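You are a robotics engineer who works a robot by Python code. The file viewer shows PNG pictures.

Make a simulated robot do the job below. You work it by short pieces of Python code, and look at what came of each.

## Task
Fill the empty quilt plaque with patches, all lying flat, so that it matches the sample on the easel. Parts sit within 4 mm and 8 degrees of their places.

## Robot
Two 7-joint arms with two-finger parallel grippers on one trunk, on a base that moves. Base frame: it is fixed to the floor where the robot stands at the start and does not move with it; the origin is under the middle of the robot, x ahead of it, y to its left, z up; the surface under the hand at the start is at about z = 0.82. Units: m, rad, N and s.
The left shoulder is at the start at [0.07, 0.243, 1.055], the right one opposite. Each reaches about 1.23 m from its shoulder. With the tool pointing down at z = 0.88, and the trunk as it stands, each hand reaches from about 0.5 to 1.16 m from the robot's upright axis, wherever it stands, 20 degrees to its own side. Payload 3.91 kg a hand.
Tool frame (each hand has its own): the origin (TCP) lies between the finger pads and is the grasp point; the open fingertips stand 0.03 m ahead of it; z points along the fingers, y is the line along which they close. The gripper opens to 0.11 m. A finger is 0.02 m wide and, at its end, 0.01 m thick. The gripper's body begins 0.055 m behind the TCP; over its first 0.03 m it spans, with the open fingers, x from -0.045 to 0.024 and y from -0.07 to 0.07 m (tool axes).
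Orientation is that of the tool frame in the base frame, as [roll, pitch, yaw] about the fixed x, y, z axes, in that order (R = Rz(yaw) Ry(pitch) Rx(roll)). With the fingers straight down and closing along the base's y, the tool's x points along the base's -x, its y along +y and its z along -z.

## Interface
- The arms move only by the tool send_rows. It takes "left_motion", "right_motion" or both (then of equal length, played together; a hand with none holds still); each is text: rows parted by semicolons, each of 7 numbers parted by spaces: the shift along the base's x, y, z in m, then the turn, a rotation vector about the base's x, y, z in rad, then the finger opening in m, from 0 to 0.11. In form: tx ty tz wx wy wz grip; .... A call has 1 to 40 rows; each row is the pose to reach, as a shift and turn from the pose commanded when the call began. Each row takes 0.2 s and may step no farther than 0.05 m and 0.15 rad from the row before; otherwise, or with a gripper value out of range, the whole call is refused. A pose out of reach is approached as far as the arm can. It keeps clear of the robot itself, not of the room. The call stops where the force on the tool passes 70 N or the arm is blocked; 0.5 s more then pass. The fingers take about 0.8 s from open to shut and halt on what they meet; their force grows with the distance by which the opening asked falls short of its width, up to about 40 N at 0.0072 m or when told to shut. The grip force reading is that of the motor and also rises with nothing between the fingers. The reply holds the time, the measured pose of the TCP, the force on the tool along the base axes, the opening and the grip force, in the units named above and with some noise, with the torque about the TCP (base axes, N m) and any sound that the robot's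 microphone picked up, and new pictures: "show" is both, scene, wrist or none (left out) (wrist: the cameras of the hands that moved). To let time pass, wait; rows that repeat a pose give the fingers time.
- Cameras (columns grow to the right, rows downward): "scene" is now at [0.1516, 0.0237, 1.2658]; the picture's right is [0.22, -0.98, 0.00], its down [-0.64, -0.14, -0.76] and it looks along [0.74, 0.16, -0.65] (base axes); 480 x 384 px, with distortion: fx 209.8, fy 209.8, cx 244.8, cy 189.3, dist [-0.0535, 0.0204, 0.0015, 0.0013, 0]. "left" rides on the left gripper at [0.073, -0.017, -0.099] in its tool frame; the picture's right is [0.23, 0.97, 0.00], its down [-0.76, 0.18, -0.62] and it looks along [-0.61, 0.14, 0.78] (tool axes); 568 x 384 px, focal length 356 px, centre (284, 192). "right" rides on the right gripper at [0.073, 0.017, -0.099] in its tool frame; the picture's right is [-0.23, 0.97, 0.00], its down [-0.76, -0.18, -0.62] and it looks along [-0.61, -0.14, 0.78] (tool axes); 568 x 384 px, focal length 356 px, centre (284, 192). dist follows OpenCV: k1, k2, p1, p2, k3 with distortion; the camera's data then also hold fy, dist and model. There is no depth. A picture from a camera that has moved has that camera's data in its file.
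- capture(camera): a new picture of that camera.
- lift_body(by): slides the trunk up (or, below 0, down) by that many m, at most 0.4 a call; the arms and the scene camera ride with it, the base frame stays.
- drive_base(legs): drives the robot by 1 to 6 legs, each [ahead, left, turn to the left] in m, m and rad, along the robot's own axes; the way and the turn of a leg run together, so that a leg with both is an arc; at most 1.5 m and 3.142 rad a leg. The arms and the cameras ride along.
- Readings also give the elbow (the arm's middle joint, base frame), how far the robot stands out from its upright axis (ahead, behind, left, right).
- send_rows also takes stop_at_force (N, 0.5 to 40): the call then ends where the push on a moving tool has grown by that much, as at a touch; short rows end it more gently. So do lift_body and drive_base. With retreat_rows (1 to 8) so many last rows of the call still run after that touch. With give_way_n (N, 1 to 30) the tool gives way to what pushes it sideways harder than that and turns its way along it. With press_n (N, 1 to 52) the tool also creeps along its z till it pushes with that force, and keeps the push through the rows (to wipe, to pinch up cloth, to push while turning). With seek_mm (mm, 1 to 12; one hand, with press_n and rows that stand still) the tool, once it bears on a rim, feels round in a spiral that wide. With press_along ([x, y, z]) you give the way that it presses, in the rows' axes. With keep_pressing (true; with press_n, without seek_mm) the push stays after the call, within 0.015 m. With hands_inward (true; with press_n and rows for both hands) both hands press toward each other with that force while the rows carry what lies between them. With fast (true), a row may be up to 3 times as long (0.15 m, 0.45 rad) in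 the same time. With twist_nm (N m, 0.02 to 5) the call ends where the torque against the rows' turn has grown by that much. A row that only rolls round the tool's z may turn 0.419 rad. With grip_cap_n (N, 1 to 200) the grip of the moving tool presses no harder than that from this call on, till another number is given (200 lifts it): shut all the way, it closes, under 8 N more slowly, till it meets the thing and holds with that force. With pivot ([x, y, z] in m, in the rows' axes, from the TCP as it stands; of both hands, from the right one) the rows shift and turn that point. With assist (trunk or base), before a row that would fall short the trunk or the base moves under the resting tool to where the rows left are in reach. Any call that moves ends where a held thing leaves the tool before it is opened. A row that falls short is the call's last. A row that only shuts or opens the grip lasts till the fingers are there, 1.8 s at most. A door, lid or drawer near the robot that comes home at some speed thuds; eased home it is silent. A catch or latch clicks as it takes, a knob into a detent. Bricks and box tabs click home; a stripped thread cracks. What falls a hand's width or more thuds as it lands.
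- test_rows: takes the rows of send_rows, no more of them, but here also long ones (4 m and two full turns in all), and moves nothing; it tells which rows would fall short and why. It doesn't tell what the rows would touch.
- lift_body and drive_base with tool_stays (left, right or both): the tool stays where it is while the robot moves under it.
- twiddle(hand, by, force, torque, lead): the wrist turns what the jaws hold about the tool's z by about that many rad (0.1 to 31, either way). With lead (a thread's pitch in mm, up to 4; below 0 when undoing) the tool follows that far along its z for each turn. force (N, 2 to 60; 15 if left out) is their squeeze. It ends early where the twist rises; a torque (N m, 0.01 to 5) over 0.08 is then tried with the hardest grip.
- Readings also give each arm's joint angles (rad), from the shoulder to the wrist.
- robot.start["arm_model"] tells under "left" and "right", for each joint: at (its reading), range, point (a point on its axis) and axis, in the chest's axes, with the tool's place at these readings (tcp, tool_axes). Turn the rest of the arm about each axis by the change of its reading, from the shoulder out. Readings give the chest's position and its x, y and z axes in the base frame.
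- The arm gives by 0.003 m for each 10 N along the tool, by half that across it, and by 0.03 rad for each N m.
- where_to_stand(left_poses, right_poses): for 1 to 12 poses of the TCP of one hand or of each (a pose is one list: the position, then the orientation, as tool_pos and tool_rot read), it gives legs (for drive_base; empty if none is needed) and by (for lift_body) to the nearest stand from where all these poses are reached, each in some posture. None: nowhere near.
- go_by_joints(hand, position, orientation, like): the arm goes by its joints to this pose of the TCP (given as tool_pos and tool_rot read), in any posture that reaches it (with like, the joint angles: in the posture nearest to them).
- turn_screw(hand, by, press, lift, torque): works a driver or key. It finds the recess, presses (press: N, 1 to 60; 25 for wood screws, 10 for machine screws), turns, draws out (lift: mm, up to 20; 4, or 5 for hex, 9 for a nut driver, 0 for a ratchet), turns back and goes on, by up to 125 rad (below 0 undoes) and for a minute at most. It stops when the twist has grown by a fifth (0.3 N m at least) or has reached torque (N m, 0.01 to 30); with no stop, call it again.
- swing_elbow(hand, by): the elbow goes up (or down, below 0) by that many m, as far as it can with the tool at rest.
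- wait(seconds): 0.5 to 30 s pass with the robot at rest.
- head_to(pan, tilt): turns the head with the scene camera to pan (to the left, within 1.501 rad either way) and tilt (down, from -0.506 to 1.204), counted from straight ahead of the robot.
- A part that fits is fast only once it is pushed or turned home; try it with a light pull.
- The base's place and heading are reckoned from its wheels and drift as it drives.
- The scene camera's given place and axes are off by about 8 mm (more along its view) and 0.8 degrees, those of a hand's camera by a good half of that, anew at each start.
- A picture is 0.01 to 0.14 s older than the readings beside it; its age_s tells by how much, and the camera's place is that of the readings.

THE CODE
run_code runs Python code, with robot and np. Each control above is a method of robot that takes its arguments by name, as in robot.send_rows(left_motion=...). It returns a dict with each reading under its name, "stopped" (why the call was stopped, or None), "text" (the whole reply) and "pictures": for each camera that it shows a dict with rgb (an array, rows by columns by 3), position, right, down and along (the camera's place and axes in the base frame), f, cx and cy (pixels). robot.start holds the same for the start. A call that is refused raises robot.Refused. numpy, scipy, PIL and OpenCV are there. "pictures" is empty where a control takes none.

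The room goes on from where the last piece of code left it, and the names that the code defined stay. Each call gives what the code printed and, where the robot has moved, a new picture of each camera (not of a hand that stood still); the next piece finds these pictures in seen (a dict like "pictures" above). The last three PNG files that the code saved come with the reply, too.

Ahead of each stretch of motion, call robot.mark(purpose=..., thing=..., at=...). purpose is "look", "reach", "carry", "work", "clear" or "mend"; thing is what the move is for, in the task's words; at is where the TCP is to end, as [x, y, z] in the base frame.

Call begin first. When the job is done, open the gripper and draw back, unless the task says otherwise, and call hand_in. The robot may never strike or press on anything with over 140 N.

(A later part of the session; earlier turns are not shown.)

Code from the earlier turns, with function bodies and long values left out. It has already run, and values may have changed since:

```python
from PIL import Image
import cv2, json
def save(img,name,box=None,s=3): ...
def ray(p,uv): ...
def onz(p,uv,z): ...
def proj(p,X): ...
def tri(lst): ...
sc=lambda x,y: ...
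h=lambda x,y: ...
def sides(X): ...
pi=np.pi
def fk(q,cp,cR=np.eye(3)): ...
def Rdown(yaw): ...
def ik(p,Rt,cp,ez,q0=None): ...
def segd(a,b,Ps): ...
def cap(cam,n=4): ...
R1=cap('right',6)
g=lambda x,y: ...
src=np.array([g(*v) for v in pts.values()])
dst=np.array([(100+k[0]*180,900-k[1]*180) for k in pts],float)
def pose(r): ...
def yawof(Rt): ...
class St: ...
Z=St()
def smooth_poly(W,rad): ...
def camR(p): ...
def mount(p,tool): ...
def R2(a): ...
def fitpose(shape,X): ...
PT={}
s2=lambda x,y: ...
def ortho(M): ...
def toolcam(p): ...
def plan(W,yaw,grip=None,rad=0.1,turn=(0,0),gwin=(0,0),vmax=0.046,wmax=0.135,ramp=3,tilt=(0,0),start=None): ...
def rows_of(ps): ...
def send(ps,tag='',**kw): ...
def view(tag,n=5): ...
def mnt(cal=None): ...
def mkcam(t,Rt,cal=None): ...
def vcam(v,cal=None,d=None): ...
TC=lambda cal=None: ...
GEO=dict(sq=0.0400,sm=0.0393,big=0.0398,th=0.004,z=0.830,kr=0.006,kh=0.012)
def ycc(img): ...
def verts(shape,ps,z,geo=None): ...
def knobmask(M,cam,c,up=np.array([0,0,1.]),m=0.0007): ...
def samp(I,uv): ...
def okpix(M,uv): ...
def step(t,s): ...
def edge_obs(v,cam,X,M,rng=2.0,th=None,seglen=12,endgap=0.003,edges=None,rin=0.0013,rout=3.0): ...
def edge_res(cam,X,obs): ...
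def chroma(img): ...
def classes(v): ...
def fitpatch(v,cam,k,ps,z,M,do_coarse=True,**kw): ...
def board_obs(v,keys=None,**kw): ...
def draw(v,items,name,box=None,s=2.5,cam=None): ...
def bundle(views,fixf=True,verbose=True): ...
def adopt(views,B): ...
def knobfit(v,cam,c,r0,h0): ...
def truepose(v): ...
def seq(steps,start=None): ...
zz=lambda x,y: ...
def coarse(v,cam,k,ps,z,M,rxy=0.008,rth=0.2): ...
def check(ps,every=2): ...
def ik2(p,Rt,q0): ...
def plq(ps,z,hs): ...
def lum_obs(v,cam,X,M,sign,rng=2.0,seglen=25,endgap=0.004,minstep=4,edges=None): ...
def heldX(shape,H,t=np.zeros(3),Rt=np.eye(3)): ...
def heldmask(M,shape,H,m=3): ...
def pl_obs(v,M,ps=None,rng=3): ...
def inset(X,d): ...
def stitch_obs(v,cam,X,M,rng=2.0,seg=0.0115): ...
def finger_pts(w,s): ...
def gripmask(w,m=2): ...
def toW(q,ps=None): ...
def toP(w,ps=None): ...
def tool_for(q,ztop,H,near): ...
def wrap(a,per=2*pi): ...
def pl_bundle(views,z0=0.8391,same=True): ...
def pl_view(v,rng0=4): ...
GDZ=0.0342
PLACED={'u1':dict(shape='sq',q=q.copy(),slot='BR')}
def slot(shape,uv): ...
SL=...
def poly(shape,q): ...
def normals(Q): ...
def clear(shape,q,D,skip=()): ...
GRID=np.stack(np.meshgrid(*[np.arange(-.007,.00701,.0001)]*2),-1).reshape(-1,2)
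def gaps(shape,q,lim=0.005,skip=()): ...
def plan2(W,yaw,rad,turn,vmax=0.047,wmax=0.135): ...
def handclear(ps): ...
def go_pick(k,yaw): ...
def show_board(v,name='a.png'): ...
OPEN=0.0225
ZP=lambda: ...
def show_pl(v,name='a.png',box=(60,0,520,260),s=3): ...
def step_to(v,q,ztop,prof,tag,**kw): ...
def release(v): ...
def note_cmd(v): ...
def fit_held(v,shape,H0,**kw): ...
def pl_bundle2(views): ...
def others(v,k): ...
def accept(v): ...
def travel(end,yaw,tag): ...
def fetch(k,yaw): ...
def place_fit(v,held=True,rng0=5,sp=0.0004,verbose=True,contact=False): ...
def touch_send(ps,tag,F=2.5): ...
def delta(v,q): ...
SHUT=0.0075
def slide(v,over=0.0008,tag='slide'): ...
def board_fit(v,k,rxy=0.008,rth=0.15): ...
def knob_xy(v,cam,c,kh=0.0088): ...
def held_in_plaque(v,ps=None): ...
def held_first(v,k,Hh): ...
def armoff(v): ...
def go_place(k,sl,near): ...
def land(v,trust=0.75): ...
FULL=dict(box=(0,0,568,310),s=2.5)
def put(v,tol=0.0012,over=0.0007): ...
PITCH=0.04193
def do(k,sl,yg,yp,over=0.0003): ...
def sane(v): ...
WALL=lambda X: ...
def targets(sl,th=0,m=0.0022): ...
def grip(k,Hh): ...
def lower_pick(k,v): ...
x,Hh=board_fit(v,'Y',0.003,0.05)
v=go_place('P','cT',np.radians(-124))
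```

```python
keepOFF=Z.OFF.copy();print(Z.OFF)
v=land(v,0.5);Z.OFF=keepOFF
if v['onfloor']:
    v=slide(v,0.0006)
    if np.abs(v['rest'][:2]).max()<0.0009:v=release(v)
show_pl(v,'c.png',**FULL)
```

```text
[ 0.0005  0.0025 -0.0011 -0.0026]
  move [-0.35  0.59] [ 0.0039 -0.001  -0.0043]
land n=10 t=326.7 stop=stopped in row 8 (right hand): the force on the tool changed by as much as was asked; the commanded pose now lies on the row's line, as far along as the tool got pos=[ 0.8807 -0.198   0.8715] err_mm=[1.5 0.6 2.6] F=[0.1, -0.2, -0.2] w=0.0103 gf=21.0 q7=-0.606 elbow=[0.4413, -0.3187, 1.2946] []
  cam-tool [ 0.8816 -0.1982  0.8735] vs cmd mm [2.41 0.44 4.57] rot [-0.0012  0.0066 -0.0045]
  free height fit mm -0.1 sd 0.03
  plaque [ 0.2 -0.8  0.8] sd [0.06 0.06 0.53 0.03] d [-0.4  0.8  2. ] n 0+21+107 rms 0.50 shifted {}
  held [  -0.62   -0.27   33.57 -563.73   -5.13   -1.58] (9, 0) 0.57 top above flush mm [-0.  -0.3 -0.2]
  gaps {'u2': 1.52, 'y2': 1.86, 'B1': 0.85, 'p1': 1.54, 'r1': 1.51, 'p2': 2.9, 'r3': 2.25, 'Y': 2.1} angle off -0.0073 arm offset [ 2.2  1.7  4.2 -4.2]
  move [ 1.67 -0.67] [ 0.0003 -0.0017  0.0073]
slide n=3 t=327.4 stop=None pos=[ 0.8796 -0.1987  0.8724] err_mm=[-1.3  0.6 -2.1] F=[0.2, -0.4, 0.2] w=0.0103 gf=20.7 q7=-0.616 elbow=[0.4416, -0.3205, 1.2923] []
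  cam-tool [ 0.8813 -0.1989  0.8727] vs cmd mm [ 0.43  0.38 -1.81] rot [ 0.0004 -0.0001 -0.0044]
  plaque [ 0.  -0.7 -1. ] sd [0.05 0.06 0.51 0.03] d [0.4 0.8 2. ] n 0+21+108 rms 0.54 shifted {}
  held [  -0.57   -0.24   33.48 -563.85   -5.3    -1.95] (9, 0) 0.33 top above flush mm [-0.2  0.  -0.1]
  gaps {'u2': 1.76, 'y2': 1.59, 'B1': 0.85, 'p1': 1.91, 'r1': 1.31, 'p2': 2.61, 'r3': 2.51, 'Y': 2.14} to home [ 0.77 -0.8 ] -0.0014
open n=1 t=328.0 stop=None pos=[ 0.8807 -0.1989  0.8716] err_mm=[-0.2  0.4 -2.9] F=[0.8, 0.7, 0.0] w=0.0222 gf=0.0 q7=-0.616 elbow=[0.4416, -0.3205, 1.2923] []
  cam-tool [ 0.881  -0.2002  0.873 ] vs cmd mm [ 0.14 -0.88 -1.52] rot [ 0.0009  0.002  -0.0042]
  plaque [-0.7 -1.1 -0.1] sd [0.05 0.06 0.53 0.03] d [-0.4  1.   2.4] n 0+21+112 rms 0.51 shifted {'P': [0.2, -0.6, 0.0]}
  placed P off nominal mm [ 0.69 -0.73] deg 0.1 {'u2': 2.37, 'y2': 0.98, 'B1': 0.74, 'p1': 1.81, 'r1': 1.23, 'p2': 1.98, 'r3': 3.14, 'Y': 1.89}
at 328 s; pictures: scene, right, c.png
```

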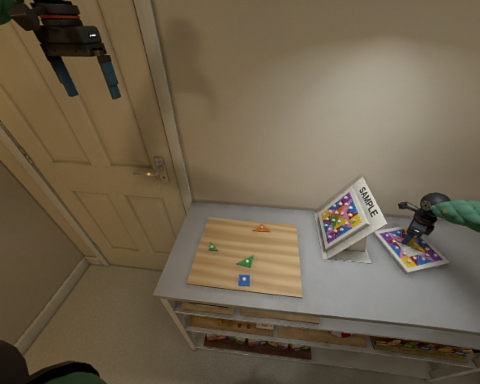

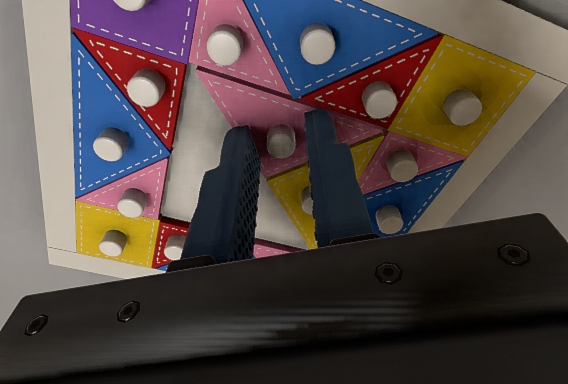

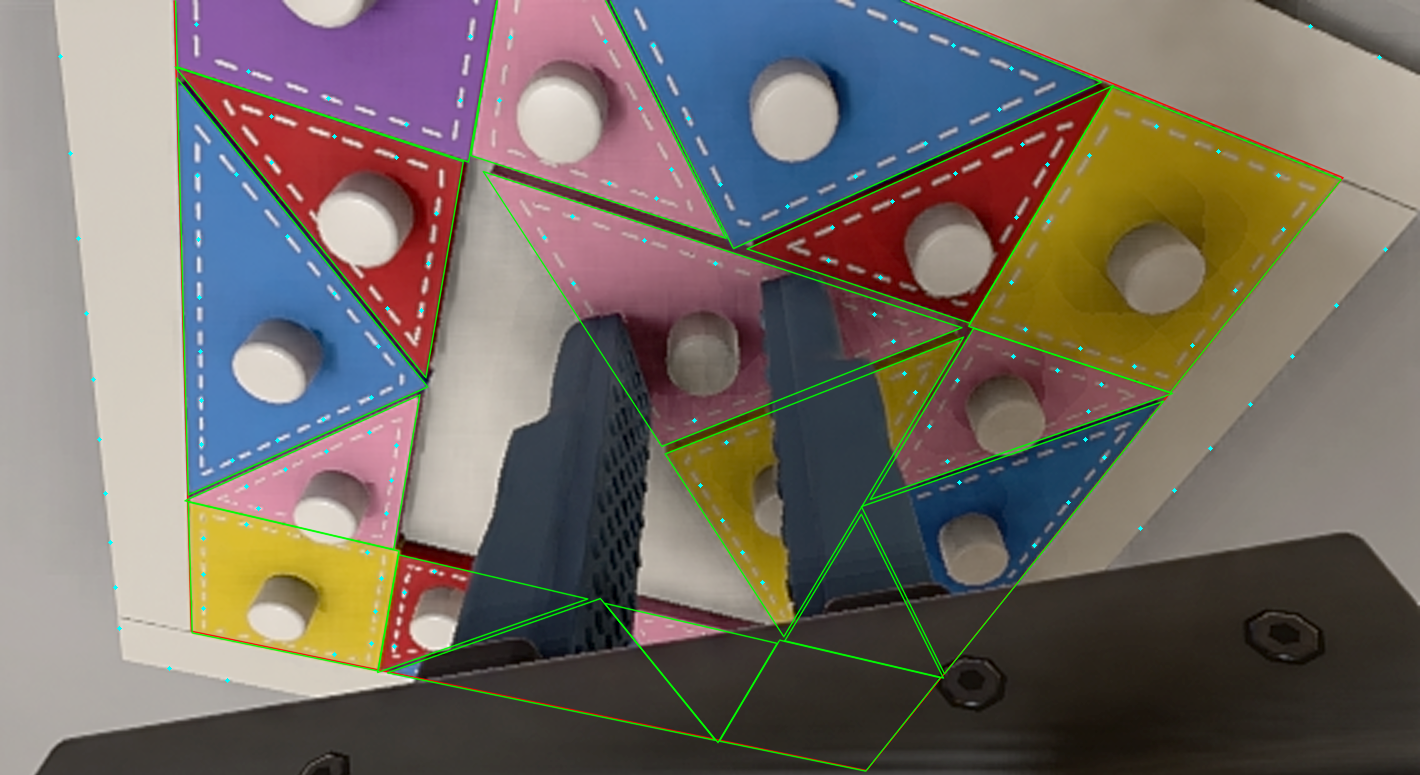

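```python
v=fetch('G',-180)
v=go_place('G','cB',np.radians(-18));show_pl(v,**FULL)
```

```text
clear fore,upper,wrist,body,cam,wall,q4,q7 [0.118 0.109 0.109 0.111 0.045 0.064 0.218 1.357] end elbow [ 0.649 -0.025  1.232]
  via [array([ 0.58, -0.14]), array([0.57, 0.16])] 0.93
to G n=25 t=334.1 stop=None pos=[0.6505 0.451  0.8837] err_mm=[ 0.1  0.6 -1.9] F=[0.2, 0.9, 0.4] w=0.0222 gf=0.1 q7=1.578 elbow=[0.6121, -0.0429, 1.18] []
  cam-tool [0.6514 0.4515 0.883 ] vs cmd mm [ 0.92  1.09 -2.58] rot [-0.0016  0.0059 -0.0031]
  G: moved [-1.   0.  -0.1] dz 0.91 n=9+22 rms 0.42 in tool [-1.28 -0.71 52.74]
down n=4 t=335.4 stop=None pos=[0.6493 0.4523 0.8645] err_mm=[ 0.4  1.3 -2.1] F=[0.0, 0.4, 0.5] w=0.0222 gf=0.1 q7=1.573 elbow=[0.61, -0.0395, 1.1687] []
  cam-tool [0.6496 0.4526 0.8645] vs cmd mm [ 0.79  1.55 -2.16] rot [-0.0025  0.0082 -0.0028]
  G: moved [-0.   0.6 -0.1] dz 0.41 n=6+17 rms 0.32 in tool [ 0.38 -0.25 33.68]
close n=1 t=336.0 stop=None pos=[0.6493 0.4523 0.8641] err_mm=[ 0.4  1.3 -2.5] F=[0.5, -0.1, 0.0] w=0.0106 gf=16.3 q7=1.571 elbow=[0.6088, -0.0367, 1.1712] []
  cam-tool [0.6498 0.4526 0.864 ] vs cmd mm [ 0.91  1.54 -2.62] rot [-0.0035  0.009  -0.0027]
  held [  0.41  -0.28  33.39 722.14   1.54  -2.65] [0.11 0.04 0.25 1.3  4.79 5.33] (7, 9) 0.46
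  home off [-1.5 -0.9] {'u1': 0.6, 'y1': 2.69, 'B4': 0.01, 'r2': 1.84, 'p4': 1.1, 'r4': 1.0, 'p3': 3.77, 'Y': 1.79, 'P': 2.21} land {'u1': 2.6, 'y1': 1.94, 'B4': 2.01, 'r2': 3.83, 'p4': 3.11, 'r4': 3.0, 'p3': 1.77, 'Y': 1.78, 'P': 2.04} yaw -18.0
  clear fore,upper,wrist,body,cam,wall,q4,q7 [0.071 0.106 0.058 0.042 0.063 0.215 0.255 0.53 ] end elbow [ 0.379 -0.351  1.232]
  via [array([0.59, 0.16]), array([ 0.6 , -0.04])] 0.85
carry G n=27 t=342.3 stop=None pos=[ 0.835  -0.2158  0.8841] err_mm=[-0.4  2.5 -0.5] F=[0.1, 0.0, 1.0] w=0.0106 gf=16.4 q7=-2.435 elbow=[0.4118, -0.3448, 1.3323] []
  cam-tool [ 0.8348 -0.2157  0.8827] vs cmd mm [-0.64  2.58 -1.92] rot [-0.0029 -0.0018 -0.0034]
  plaque [-0.7  2.1  1.2] sd [0.08 0.09 0.63 0.05] d [ 1.1 -1.1  1.8] n 0+19+105 rms 0.79 shifted {'r1': [-0.1, 3.3, -0.2]}
  held [  0.49  -0.27  33.38 722.28   4.44  -1.38] (7, 9) 0.28 top above flush mm [10.7 10.5 11.1]
  gaps {'u1': 1.95, 'y1': 1.64, 'B4': 1.68, 'r2': 3.18, 'p4': 2.75, 'r4': 2.7, 'p3': 2.42, 'Y': 1.54, 'P': 1.79} angle off -0.0007 arm offset [ 0.6  1.7 -0.8 -3.5]
at 342 s; pictures: scene, right, b.png, a.png
```

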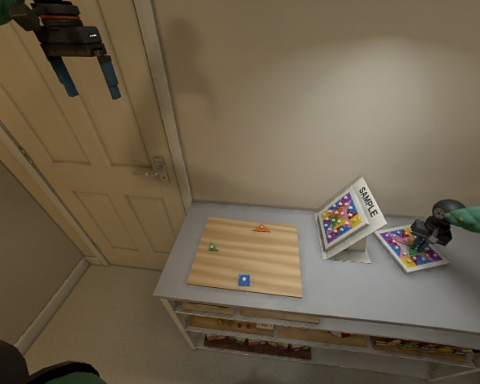

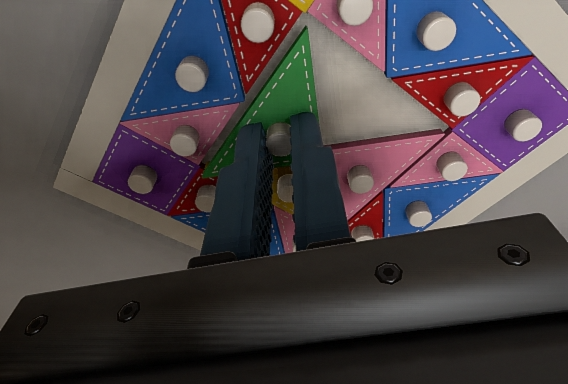

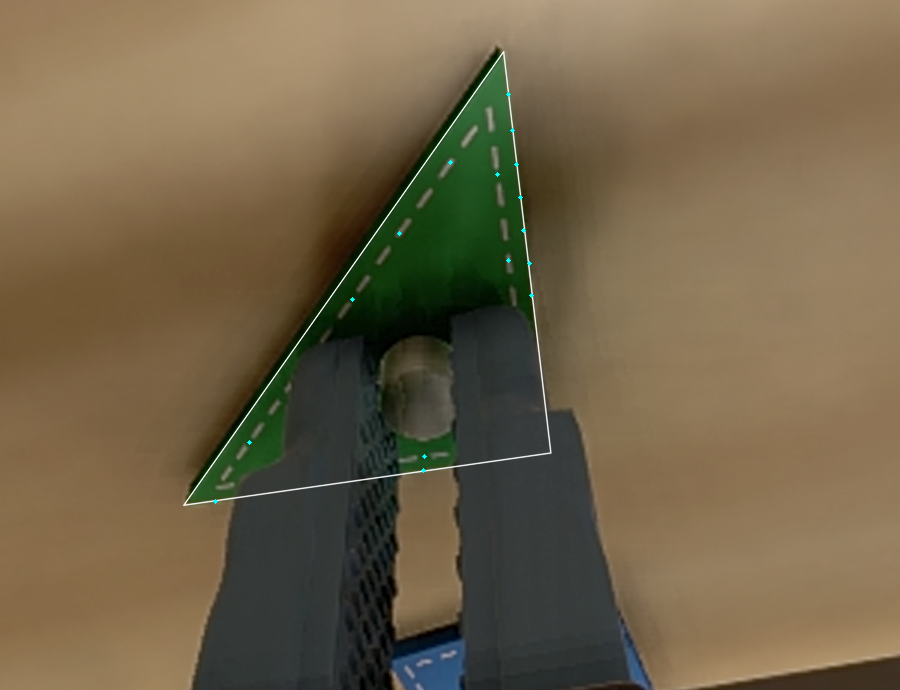

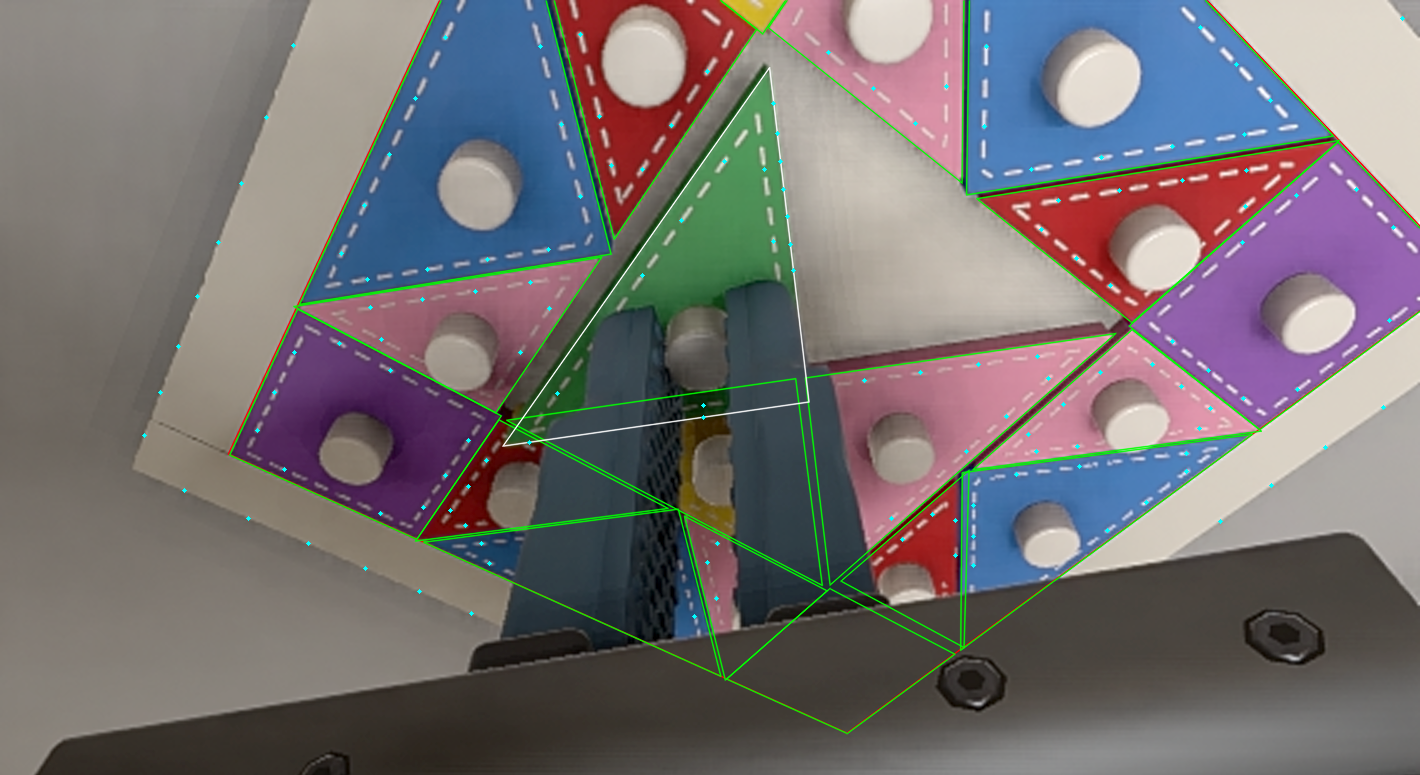

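```python
_acc=accept
def accept(v):
    for k,q_ in v['Q'].items():
        if np.abs((q_-PLACED[k]['q'])[:2]).max()>0.0018:print('  ignoring fit of',k);v['Q'][k]=PLACED[k]['q'].copy()
    _acc(v)
v=land(v,0.6)
if v['onfloor']:
    v=slide(v,0.0008)
    if np.abs(v['rest'][:2]).max()<0.0009:v=release(v)
show_pl(v,'c.png',**FULL)
```

```text
ignoring fit of r1
  move [0.02 0.26] [ 0.0035 -0.      0.0003]
land n=10 t=344.4 stop=stopped in row 8 (right hand): the force on the tool changed by as much as was asked; the commanded pose now lies on the row's line, as far along as the tool got pos=[ 0.8352 -0.2152  0.872 ] err_mm=[-0.2  2.8  3.6] F=[0.3, -0.9, 0.4] w=0.0106 gf=17.1 q7=-2.436 elbow=[0.4177, -0.3417, 1.3265] []
  cam-tool [ 0.8358 -0.2146  0.8722] vs cmd mm [0.35 3.4  3.8 ] rot [-0.0072 -0.0011 -0.0044]
  free height fit mm -0.4 sd 0.05
  plaque [0.9 1.4 0.3] sd [0.07 0.1  0.67 0.05] d [ 0.5 -0.4  0.9] n 0+16+102 rms 0.37 shifted {}
  held [  0.48  -0.28  33.4  722.26   4.23  -0.98] (7, 0) 0.13 top above flush mm [-0.4 -0.6  0. ]
  gaps {'u1': 3.14, 'y1': 1.77, 'B4': 1.8, 'r2': 4.3, 'p4': 2.83, 'r4': 2.82, 'p3': 1.45, 'Y': 2.2, 'P': 2.35} angle off -0.0009 arm offset [ 0.2  2.4  4.3 -4. ]
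  move [-1.34 -3.29] [ 0.0034 -0.0001  0.0009]
slide n=3 t=345.4 stop=None pos=[ 0.834  -0.2178  0.8715] err_mm=[-0.1  3.5 -1.8] F=[1.9, 1.5, 0.2] w=0.0106 gf=17.0 q7=-2.45 elbow=[0.4181, -0.3408, 1.3283] []
  cam-tool [ 0.835  -0.218   0.8726] vs cmd mm [ 0.89  3.28 -0.72] rot [ 0.0012 -0.0019 -0.005 ]
  plaque [0.6 0.2 0.2] sd [0.07 0.09 0.65 0.05] d [ 0.6 -2.6  2.6] n 0+16+101 rms 0.34 shifted {'B4': [-0.1, -0.4, -0.1]}
  held [  0.49  -0.26  33.39 722.19   4.14  -1.  ] (7, 0) 0.08 top above flush mm [0.1 0.2 0.1]
  gaps {'u1': 1.27, 'y1': 2.09, 'B4': 0.03, 'r2': 2.34, 'p4': 1.03, 'r4': 1.02, 'p3': 3.37, 'Y': 2.15, 'P': 2.24} to home [ 0.06 -0.59] 0.0007
open n=1 t=345.9 stop=None pos=[ 0.8332 -0.2198  0.8718] err_mm=[-0.9  1.5 -1.5] F=[0.2, -0.6, 0.6] w=0.0228 gf=0.1 q7=-2.452 elbow=[0.4181, -0.3408, 1.3283] []
  cam-tool [ 0.834  -0.2191  0.8714] vs cmd mm [-0.09  2.24 -1.93] rot [ 0.0013 -0.0002 -0.0056]
  plaque [-0.2 -0.2 -0. ] sd [0.07 0.09 0.66 0.05] d [ 1.2 -2.1  1.2] n 0+15+103 rms 0.36 shifted {'Y': [0.2, 0.3, 0.0]}
  placed G off nominal mm [-1.44 -0.26] deg -0.11 {'u1': 1.31, 'y1': 2.02, 'B4': 0.1, 'r2': 2.47, 'p4': 1.01, 'r4': 1.08, 'p3': 3.42, 'Y': 1.97, 'P': 2.2}
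at 346 s; pictures: scene, right, c.png
```

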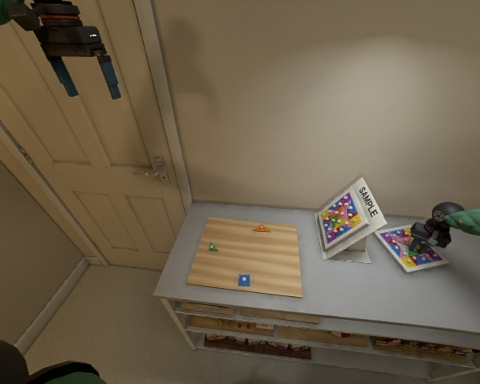

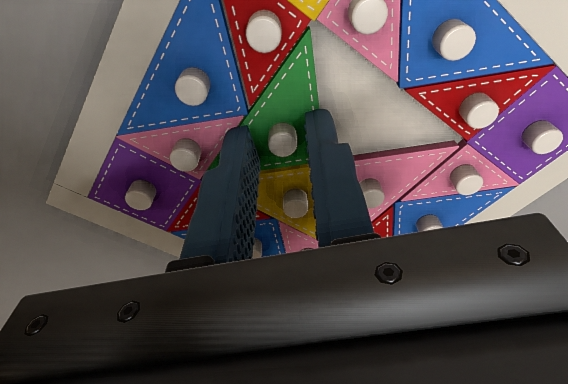

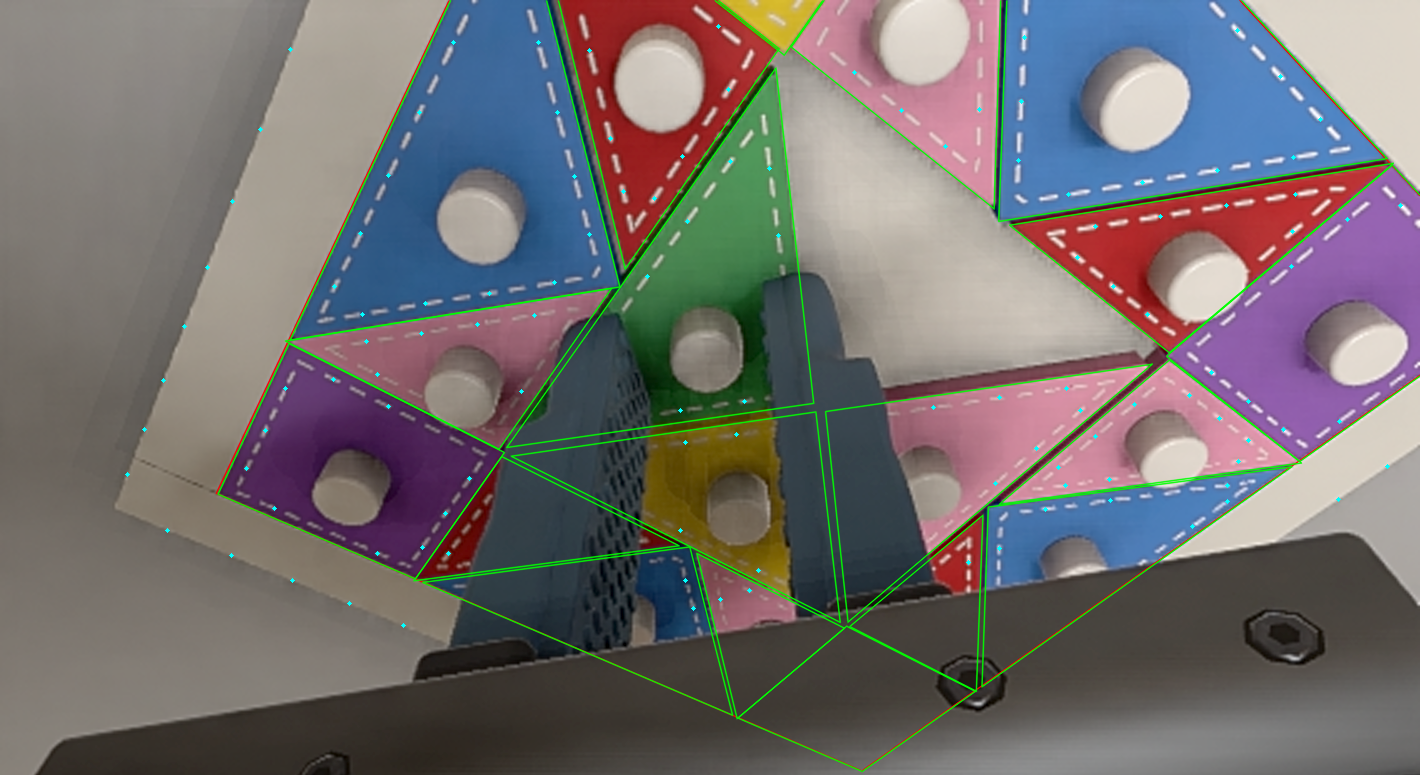

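```python
SL['cL']['last']=True
hm,ld=targets('cL');print(gaps('big',ld),(ld-SL['cL']['q'])*1e3,Z.OFF)
v=fetch('O',28)
v=go_place('O','cL',np.radians(-46));show_pl(v,**FULL)
```

```text
{'u2': 1.78, 'y1': 1.84, 'B3': 1.52, 'p1': 2.87, 'r4': 2.97, 'p3': 2.49, 'r3': 2.08, 'Y': 1.82, 'P': 1.57, 'G': 1.92} [0.  0.3 0. ] [ 0.0004  0.0025 -0.001  -0.003 ]
  clear fore,upper,wrist,body,cam,wall,q4,q7 [0.077 0.108 0.064 0.055 0.12  0.202 0.306 0.528] end elbow [ 0.651 -0.018  1.232]
  via [array([ 0.62, -0.09]), array([0.61, 0.16])] 0.88
to O n=24 t=351.8 stop=None pos=[0.8329 0.4227 0.8852] err_mm=[-0.7  1.9 -0.4] F=[0.4, 0.4, 0.8] w=0.0228 gf=0.2 q7=-2.36 elbow=[0.6506, -0.0079, 1.2769] []
  cam-tool [0.8348 0.4217 0.8851] vs cmd mm [ 1.11  0.91 -0.46] rot [-0.0035 -0.0027 -0.001 ]
  O: moved [-0.4 -1.2  0. ] dz 0.15 n=12+29 rms 0.67 in tool [ 1.27  0.47 54.09]
down n=4 t=353.0 stop=None pos=[0.833  0.4225 0.8641] err_mm=[ 0.5  2.  -1.8] F=[0.1, -0.2, -0.3] w=0.0228 gf=0.1 q7=-2.361 elbow=[0.6478, -0.0031, 1.2632] []
  cam-tool [0.8321 0.4209 0.8646] vs cmd mm [-0.31  0.46 -1.36] rot [-0.0036 -0.0021 -0.0038]
  O: moved [-1.3 -0.3 -0.2] dz 0.74 n=10+25 rms 0.60 in tool [-0.19  0.22 34.14]
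close n=1 t=353.6 stop=None pos=[0.8333 0.4222 0.8636] err_mm=[ 0.8  1.7 -2.3] F=[0.0, -0.5, -0.1] w=0.0107 gf=12.3 q7=-2.365 elbow=[0.6478, -0.0031, 1.2632] []
  cam-tool [0.8325 0.4207 0.8641] vs cmd mm [ 0.07  0.22 -1.85] rot [-0.0042 -0.0009 -0.0036]
  held [  -0.53   -0.3    33.09 -350.45    0.38   -1.66] [0.07 0.05 0.11 2.73 5.62 3.58] (11, 11) 0.61
  home off [0. 0.] {'u2': 1.78, 'y1': 1.84, 'B3': 1.82, 'p1': 2.87, 'r4': 2.97, 'p3': 2.79, 'r3': 2.38, 'Y': 1.61, 'P': 1.35, 'G': 1.7} land {'u2': 1.78, 'y1': 1.84, 'B3': 1.52, 'p1': 2.87, 'r4': 2.97, 'p3': 2.49, 'r3': 2.08, 'Y': 1.82, 'P': 1.57, 'G': 1.92} yaw -46.5
  clear fore,upper,wrist,body,cam,wall,q4,q7 [0.083 0.113 0.069 0.053 0.08  0.203 0.303 0.627] end elbow [ 0.398 -0.341  1.232]
  via [array([0.61, 0.16]), array([ 0.62, -0.14])] 0.9
carry O n=24 t=359.5 stop=None pos=[ 0.8477 -0.1844  0.8813] err_mm=[ 0.1  2.  -3. ] F=[0.6, -0.2, -1.1] w=0.0103 gf=20.0 q7=-1.892 elbow=[0.4319, -0.3356, 1.3246] []
  cam-tool [ 0.8473 -0.184   0.8827] vs cmd mm [-0.28  2.49 -1.63] rot [-0.0031 -0.0015  0.0009]
  plaque [-0.9 -0.1  1. ] sd [0.07 0.11 0.57 0.03] d [ 0.9 -3.4  1.1] n 0+21+123 rms 0.36 shifted {}
  held [  -0.51   -0.28   33.14 -351.77    3.15   -2.78] (11, 11) 0.57 top above flush mm [10.9 10.4 10.7]
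  gaps {'u2': 1.39, 'y1': 2.3, 'B3': 1.65, 'p1': 2.41, 'r4': 3.43, 'p3': 2.69, 'r3': 2.13, 'Y': 2.11, 'P': 1.13, 'G': 2.08} angle off 0.0021 arm offset [ 0.9  2.5 -0.7  0.4]
at 359 s; pictures: scene, right, b.png, a.png
```

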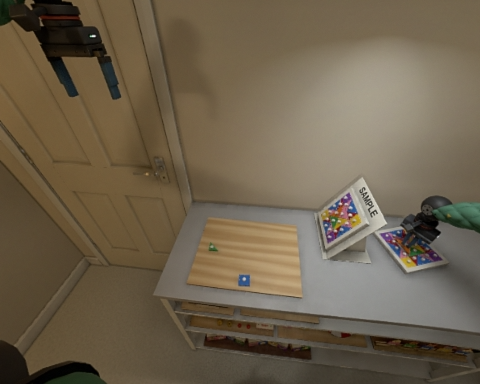

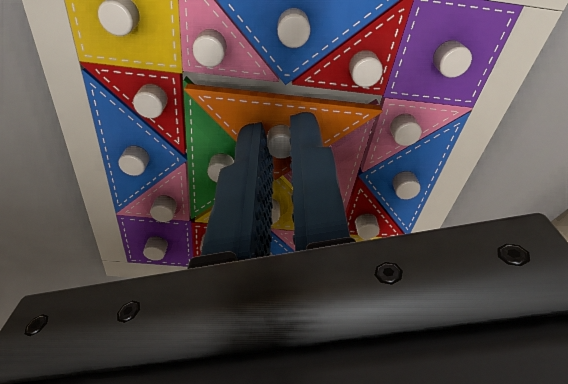

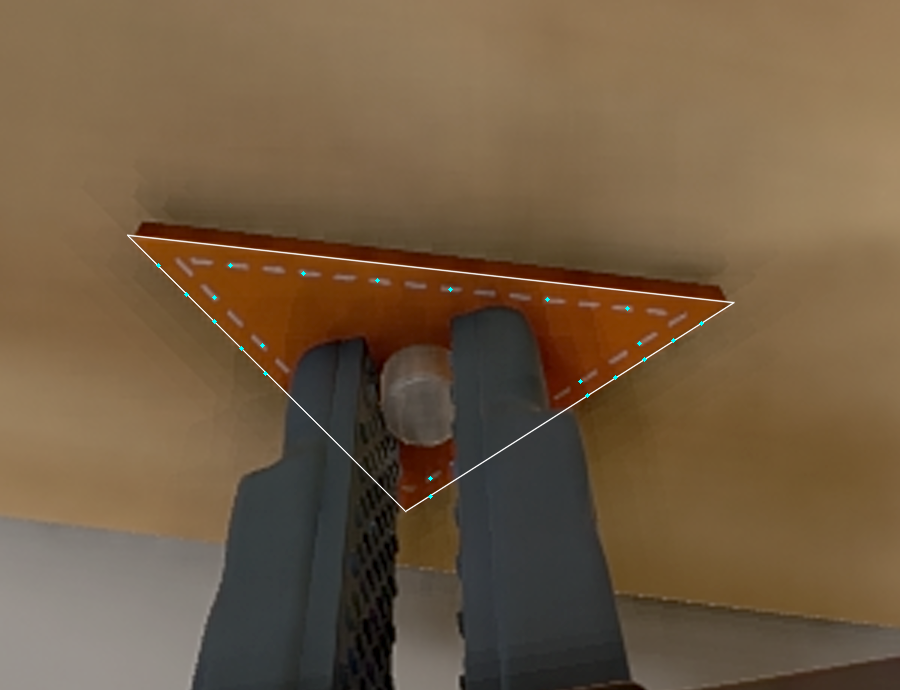

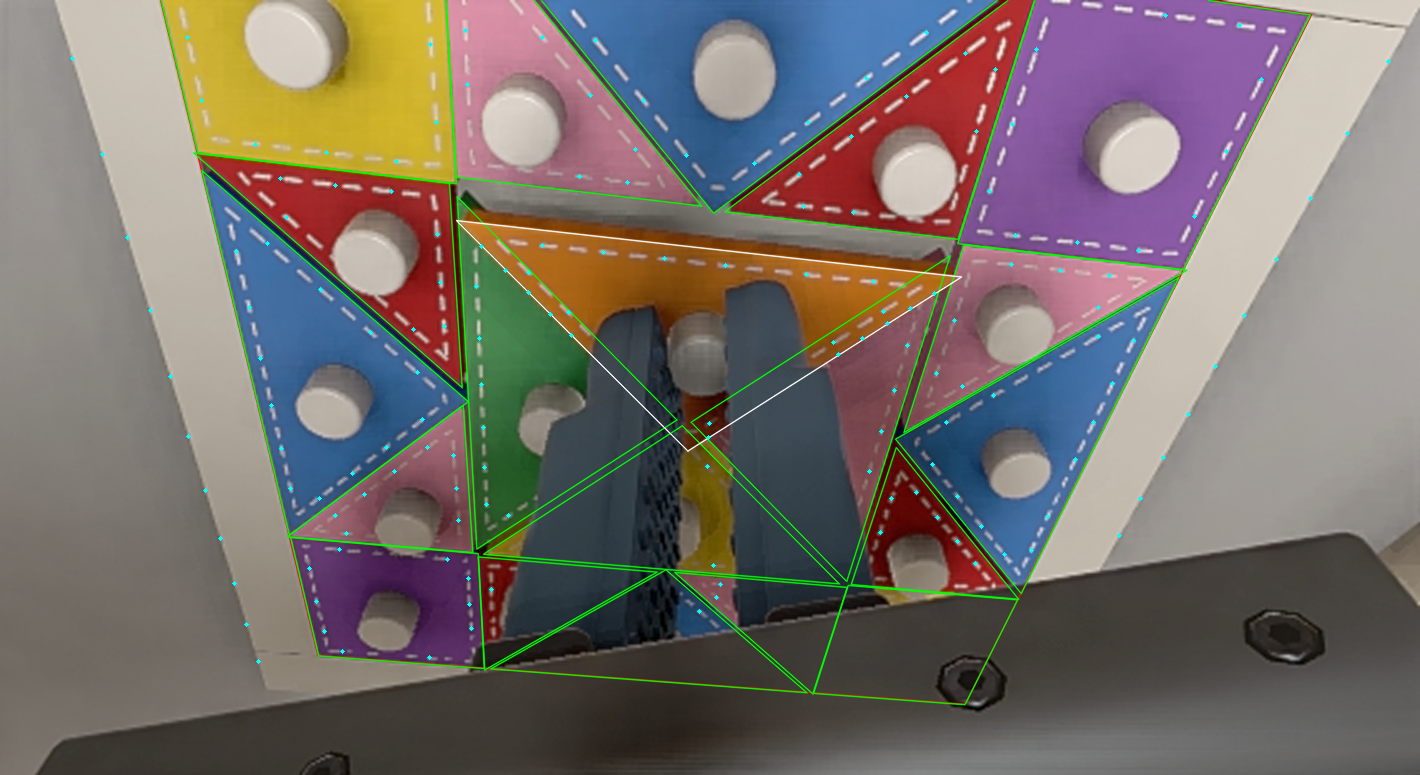

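```python
v=land(v,0.6)
if v['onfloor']:v=release(v)
show_pl(v,'c.png',**FULL)
```

```text
move [-0.21 -0.19] [ 0.0043  0.     -0.0007]
land n=10 t=361.6 stop=stopped in row 8 (right hand): the force on the tool changed by as much as was asked; the commanded pose now lies on the row's line, as far along as the tool got pos=[ 0.8464 -0.1847  0.8723] err_mm=[-0.9  1.9  4.2] F=[-0.6, 0.0, -0.6] w=0.0103 gf=19.8 q7=-1.894 elbow=[0.4334, -0.3322, 1.3209] []
  cam-tool [ 0.8467 -0.1855  0.8734] vs cmd mm [-0.65  1.11  5.33] rot [-0.0078 -0.0022  0.001 ]
  free height fit mm -0.1 sd 0.03
  plaque [-0.4 -1.6 -0.2] sd [0.06 0.11 0.61 0.03] d [-0.7 -2.8  1.9] n 0+20+117 rms 0.51 shifted {'Y': [1.3, -1.6, -1.0]}
  held [  -0.54   -0.25   33.14 -352.17    2.55   -0.75] (11, 0) 0.36 top above flush mm [ 0.1 -0.4 -0. ]
  gaps {'u2': 1.94, 'y1': 1.55, 'B3': 1.29, 'p1': 3.12, 'r4': 2.69, 'p3': 2.31, 'r3': 1.75, 'Y': 1.93, 'P': 1.84, 'G': 1.8} angle off 0.002 arm offset [0.4 2.6 4.7 1.4]
open n=1 t=362.1 stop=None pos=[ 0.8466 -0.1849  0.8718] err_mm=[-0.7  1.7 -3.4] F=[0.3, 0.8, 0.0] w=0.0225 gf=0.0 q7=-1.895 elbow=[0.4334, -0.3322, 1.3209] []
  cam-tool [ 0.8469 -0.1856  0.873 ] vs cmd mm [-0.45  1.01 -2.19] rot [-0.0078 -0.0012  0.001 ]
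  plaque [-0.2 -1.  -0.3] sd [0.06 0.11 0.62 0.03] d [-0.6 -2.9  1.7] n 0+20+118 rms 0.39 shifted {'Y': [-0.6, 0.6, 0.5]}
  placed O off nominal mm [-0.36  0.51] deg 0.21 {'u2': 2.15, 'y1': 1.33, 'B3': 1.29, 'p1': 3.25, 'r4': 2.47, 'p3': 2.32, 'r3': 1.7, 'Y': 1.93, 'P': 2.06, 'G': 1.7}
at 362 s; pictures: scene, right, c.png
```

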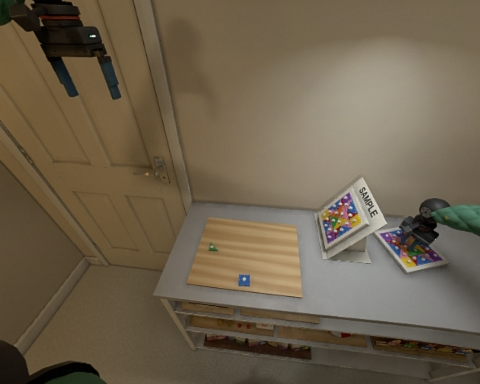

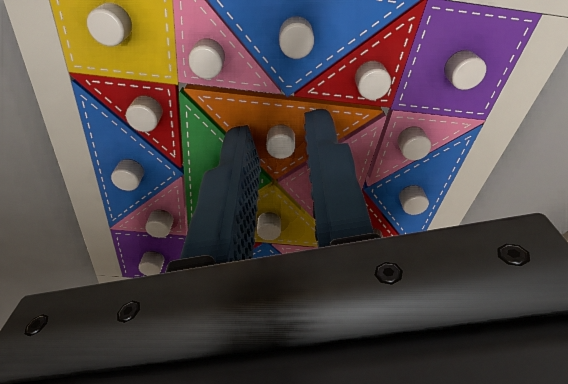

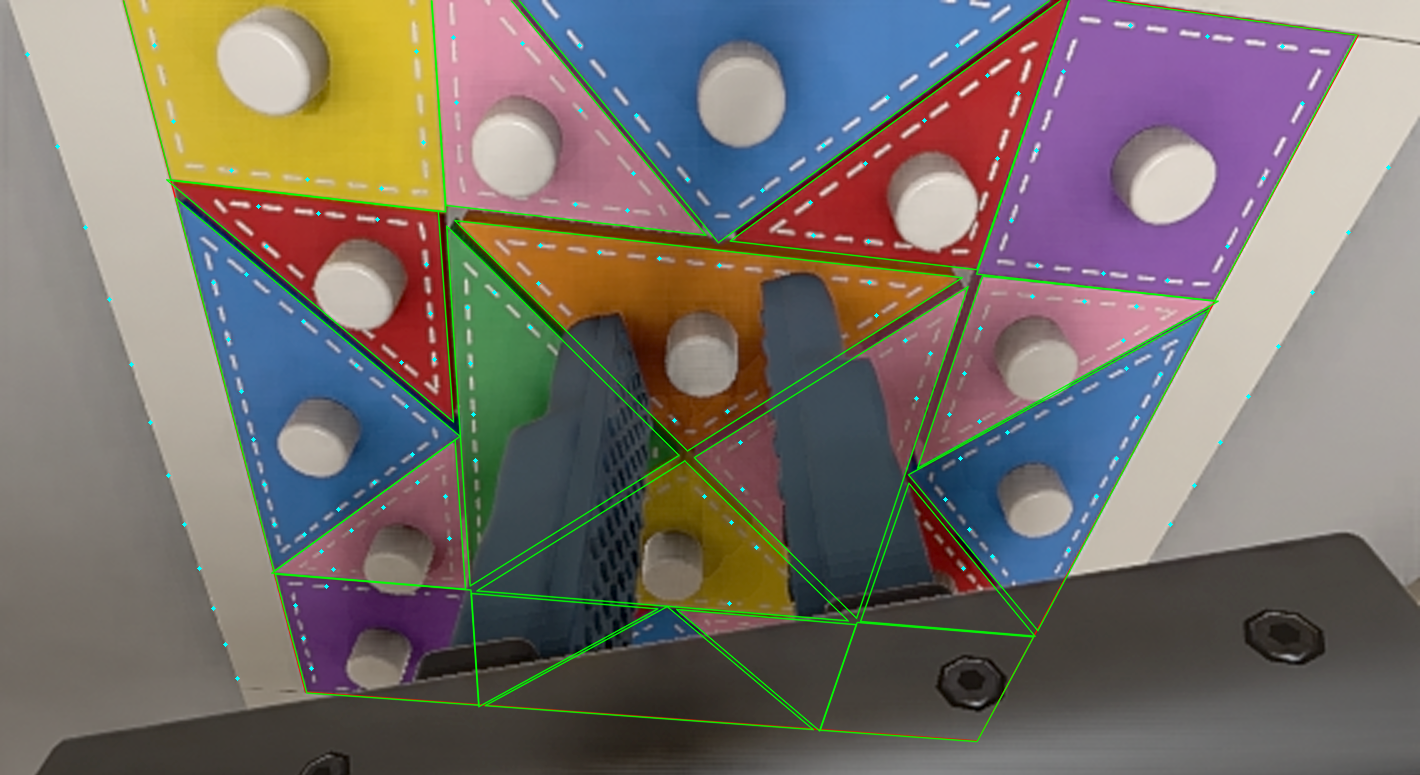

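```python
end=np.array([0.775,-0.185,1.03]);up=Z.cp.copy();up[2]=0.95
ps=plan2([up,end],np.radians(-22),[0.045],(0.035,0.0))
ps=[(p,Rt,(0.11 if p[2]>0.915 else g_),y) for p,Rt,g_,y in ps];c=check(ps,1);assert c[:,:6].min()>0.03
robot.mark(purpose="clear",thing="quilt plaque",at=end.tolist())
r=send(ps,'away')
VF=view('final',10);place_fit(VF,held=False,sp=0.001)
for k,q_ in VF['Q'].items():
    s_=SL[PLACED[k]['slot']];d=(q_[:2]-s_['q'][:2])*1e3;print(k,PLACED[k]['slot'],len(VF['so'][k]),np.round(d,1),round(np.linalg.norm(d),1),np.degrees(wrap(q_[2]-s_['q'][2],pi/2 if s_['shape']=='sq' else 2*pi)).round(1))
cam=vcam(VF);uv=[(0,0),(4,0),(4,4),(0,4)]
Xw=np.array([np.r_[toW([(b-2)*PITCH,-(a-2)*PITCH,0],VF['pp'])[:2],ZP()] for a,b in uv])
Hf=cv2.getPerspectiveTransform(proj(cam,Xw).astype(np.float32),np.float32([(100+a*180,900-b*180) for a,b in uv]))
Hs,_=cv2.findHomography(src,dst)
Image.fromarray(np.concatenate([cv2.warpPerspective(R1['rgb'],Hs,(920,1000),flags=cv2.INTER_CUBIC),cv2.warpPerspective(VF['rgb'],Hf,(920,1000),flags=cv2.INTER_CUBIC)],1)).save('a.png')
save(VF['rgb'],'b.png',(100,0,470,260),4)
SF=cap('scene',5);save(SF['rgb'],'c.png',(150,160,480,320),4.3)
```

```text
clear fore,upper,wrist,body,cam,wall,q4,q7 [0.141 0.422 0.137 0.112 0.087 0.203 0.74  0.743] end elbow [ 0.326 -0.389  1.305]
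away n=9 t=364.5 stop=None pos=[ 0.7745 -0.1842  1.0257] err_mm=[-0.5  0.8 -4.3] F=[0.2, -0.5, 0.1] w=0.1098 gf=0.0 q7=-2.238 elbow=[0.3336, -0.3859, 1.374] []
  cam-tool [ 0.7756 -0.1839  1.0266] vs cmd mm [ 0.62  1.07 -3.36] rot [-0.003  -0.0051  0.0002]
  plaque [0.6 1.5 6.2] sd [0.34 0.29 0.98 0.27] d [1.6 1.3 3.3] n 0+25+129 rms 1.11 shifted {'u2': [0.3, -0.4, -0.1], 'B4': [0.1, -0.3, 0.0], 'B3': [0.2, -0.4, 0.0], 'p2': [-1.4, -1.4, 0.3], 'r2': [0.1, -0.3, 0.1], 'p4': [0.1, -0.8, 0.1], 'r4': [0.1, -0.3, -0.0], 'r3': [0.2, -0.3, -0.1], 'Y': [0.7, 1.5, 0.9], 'P': [-0.2, -0.2, 0.8], 'O': [0.4, -0.4, 0.1]}
u1 BR 8 [-0.5 -0.9] 1.1 -0.1
u2 TL 6 [0.9 0.7] 1.2 0.1
y2 TR 0 [ 0.8 -0.7] 1.0 0.0
y1 BL 9 [-0.7  0.8] 1.0 -0.0
B1 bT 4 [0.7 0.3] 0.7 0.2
B4 bB 14 [-0.7 -1.2] 1.4 0.1
B3 bL 14 [0.3 0.8] 0.8 0.1
B2 bR 4 [-0.1 -0.6] 0.6 -0.6
p1 pT 0 [1.9 1.5] 2.4 0.5
r1 rT 3 [ 1.3 -1.1] 1.7 -0.1
p2 pR 1 [-0.  -2.9] 2.9 0.2
r2 rR 5 [-1.2 -2. ] 2.3 0.2
p4 pB 2 [-1.7 -1.9] 2.6 0.1
r4 rB 8 [-1.8  1.3] 2.2 0.0
p3 pL 7 [-1.2  1.9] 2.2 -0.0
r3 rL 8 [1.4 1.4] 2.0 0.0
Y cR 5 [0.3 0.3] 0.5 1.1
P cT 3 [ 0.6 -0.6] 0.9 1.0
G cB 14 [-1.2 -0.6] 1.4 -0.0
O cL 14 [0.  0.1] 0.1 0.4
at 364 s; pictures: scene, right, a.png, b.png, c.png
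```

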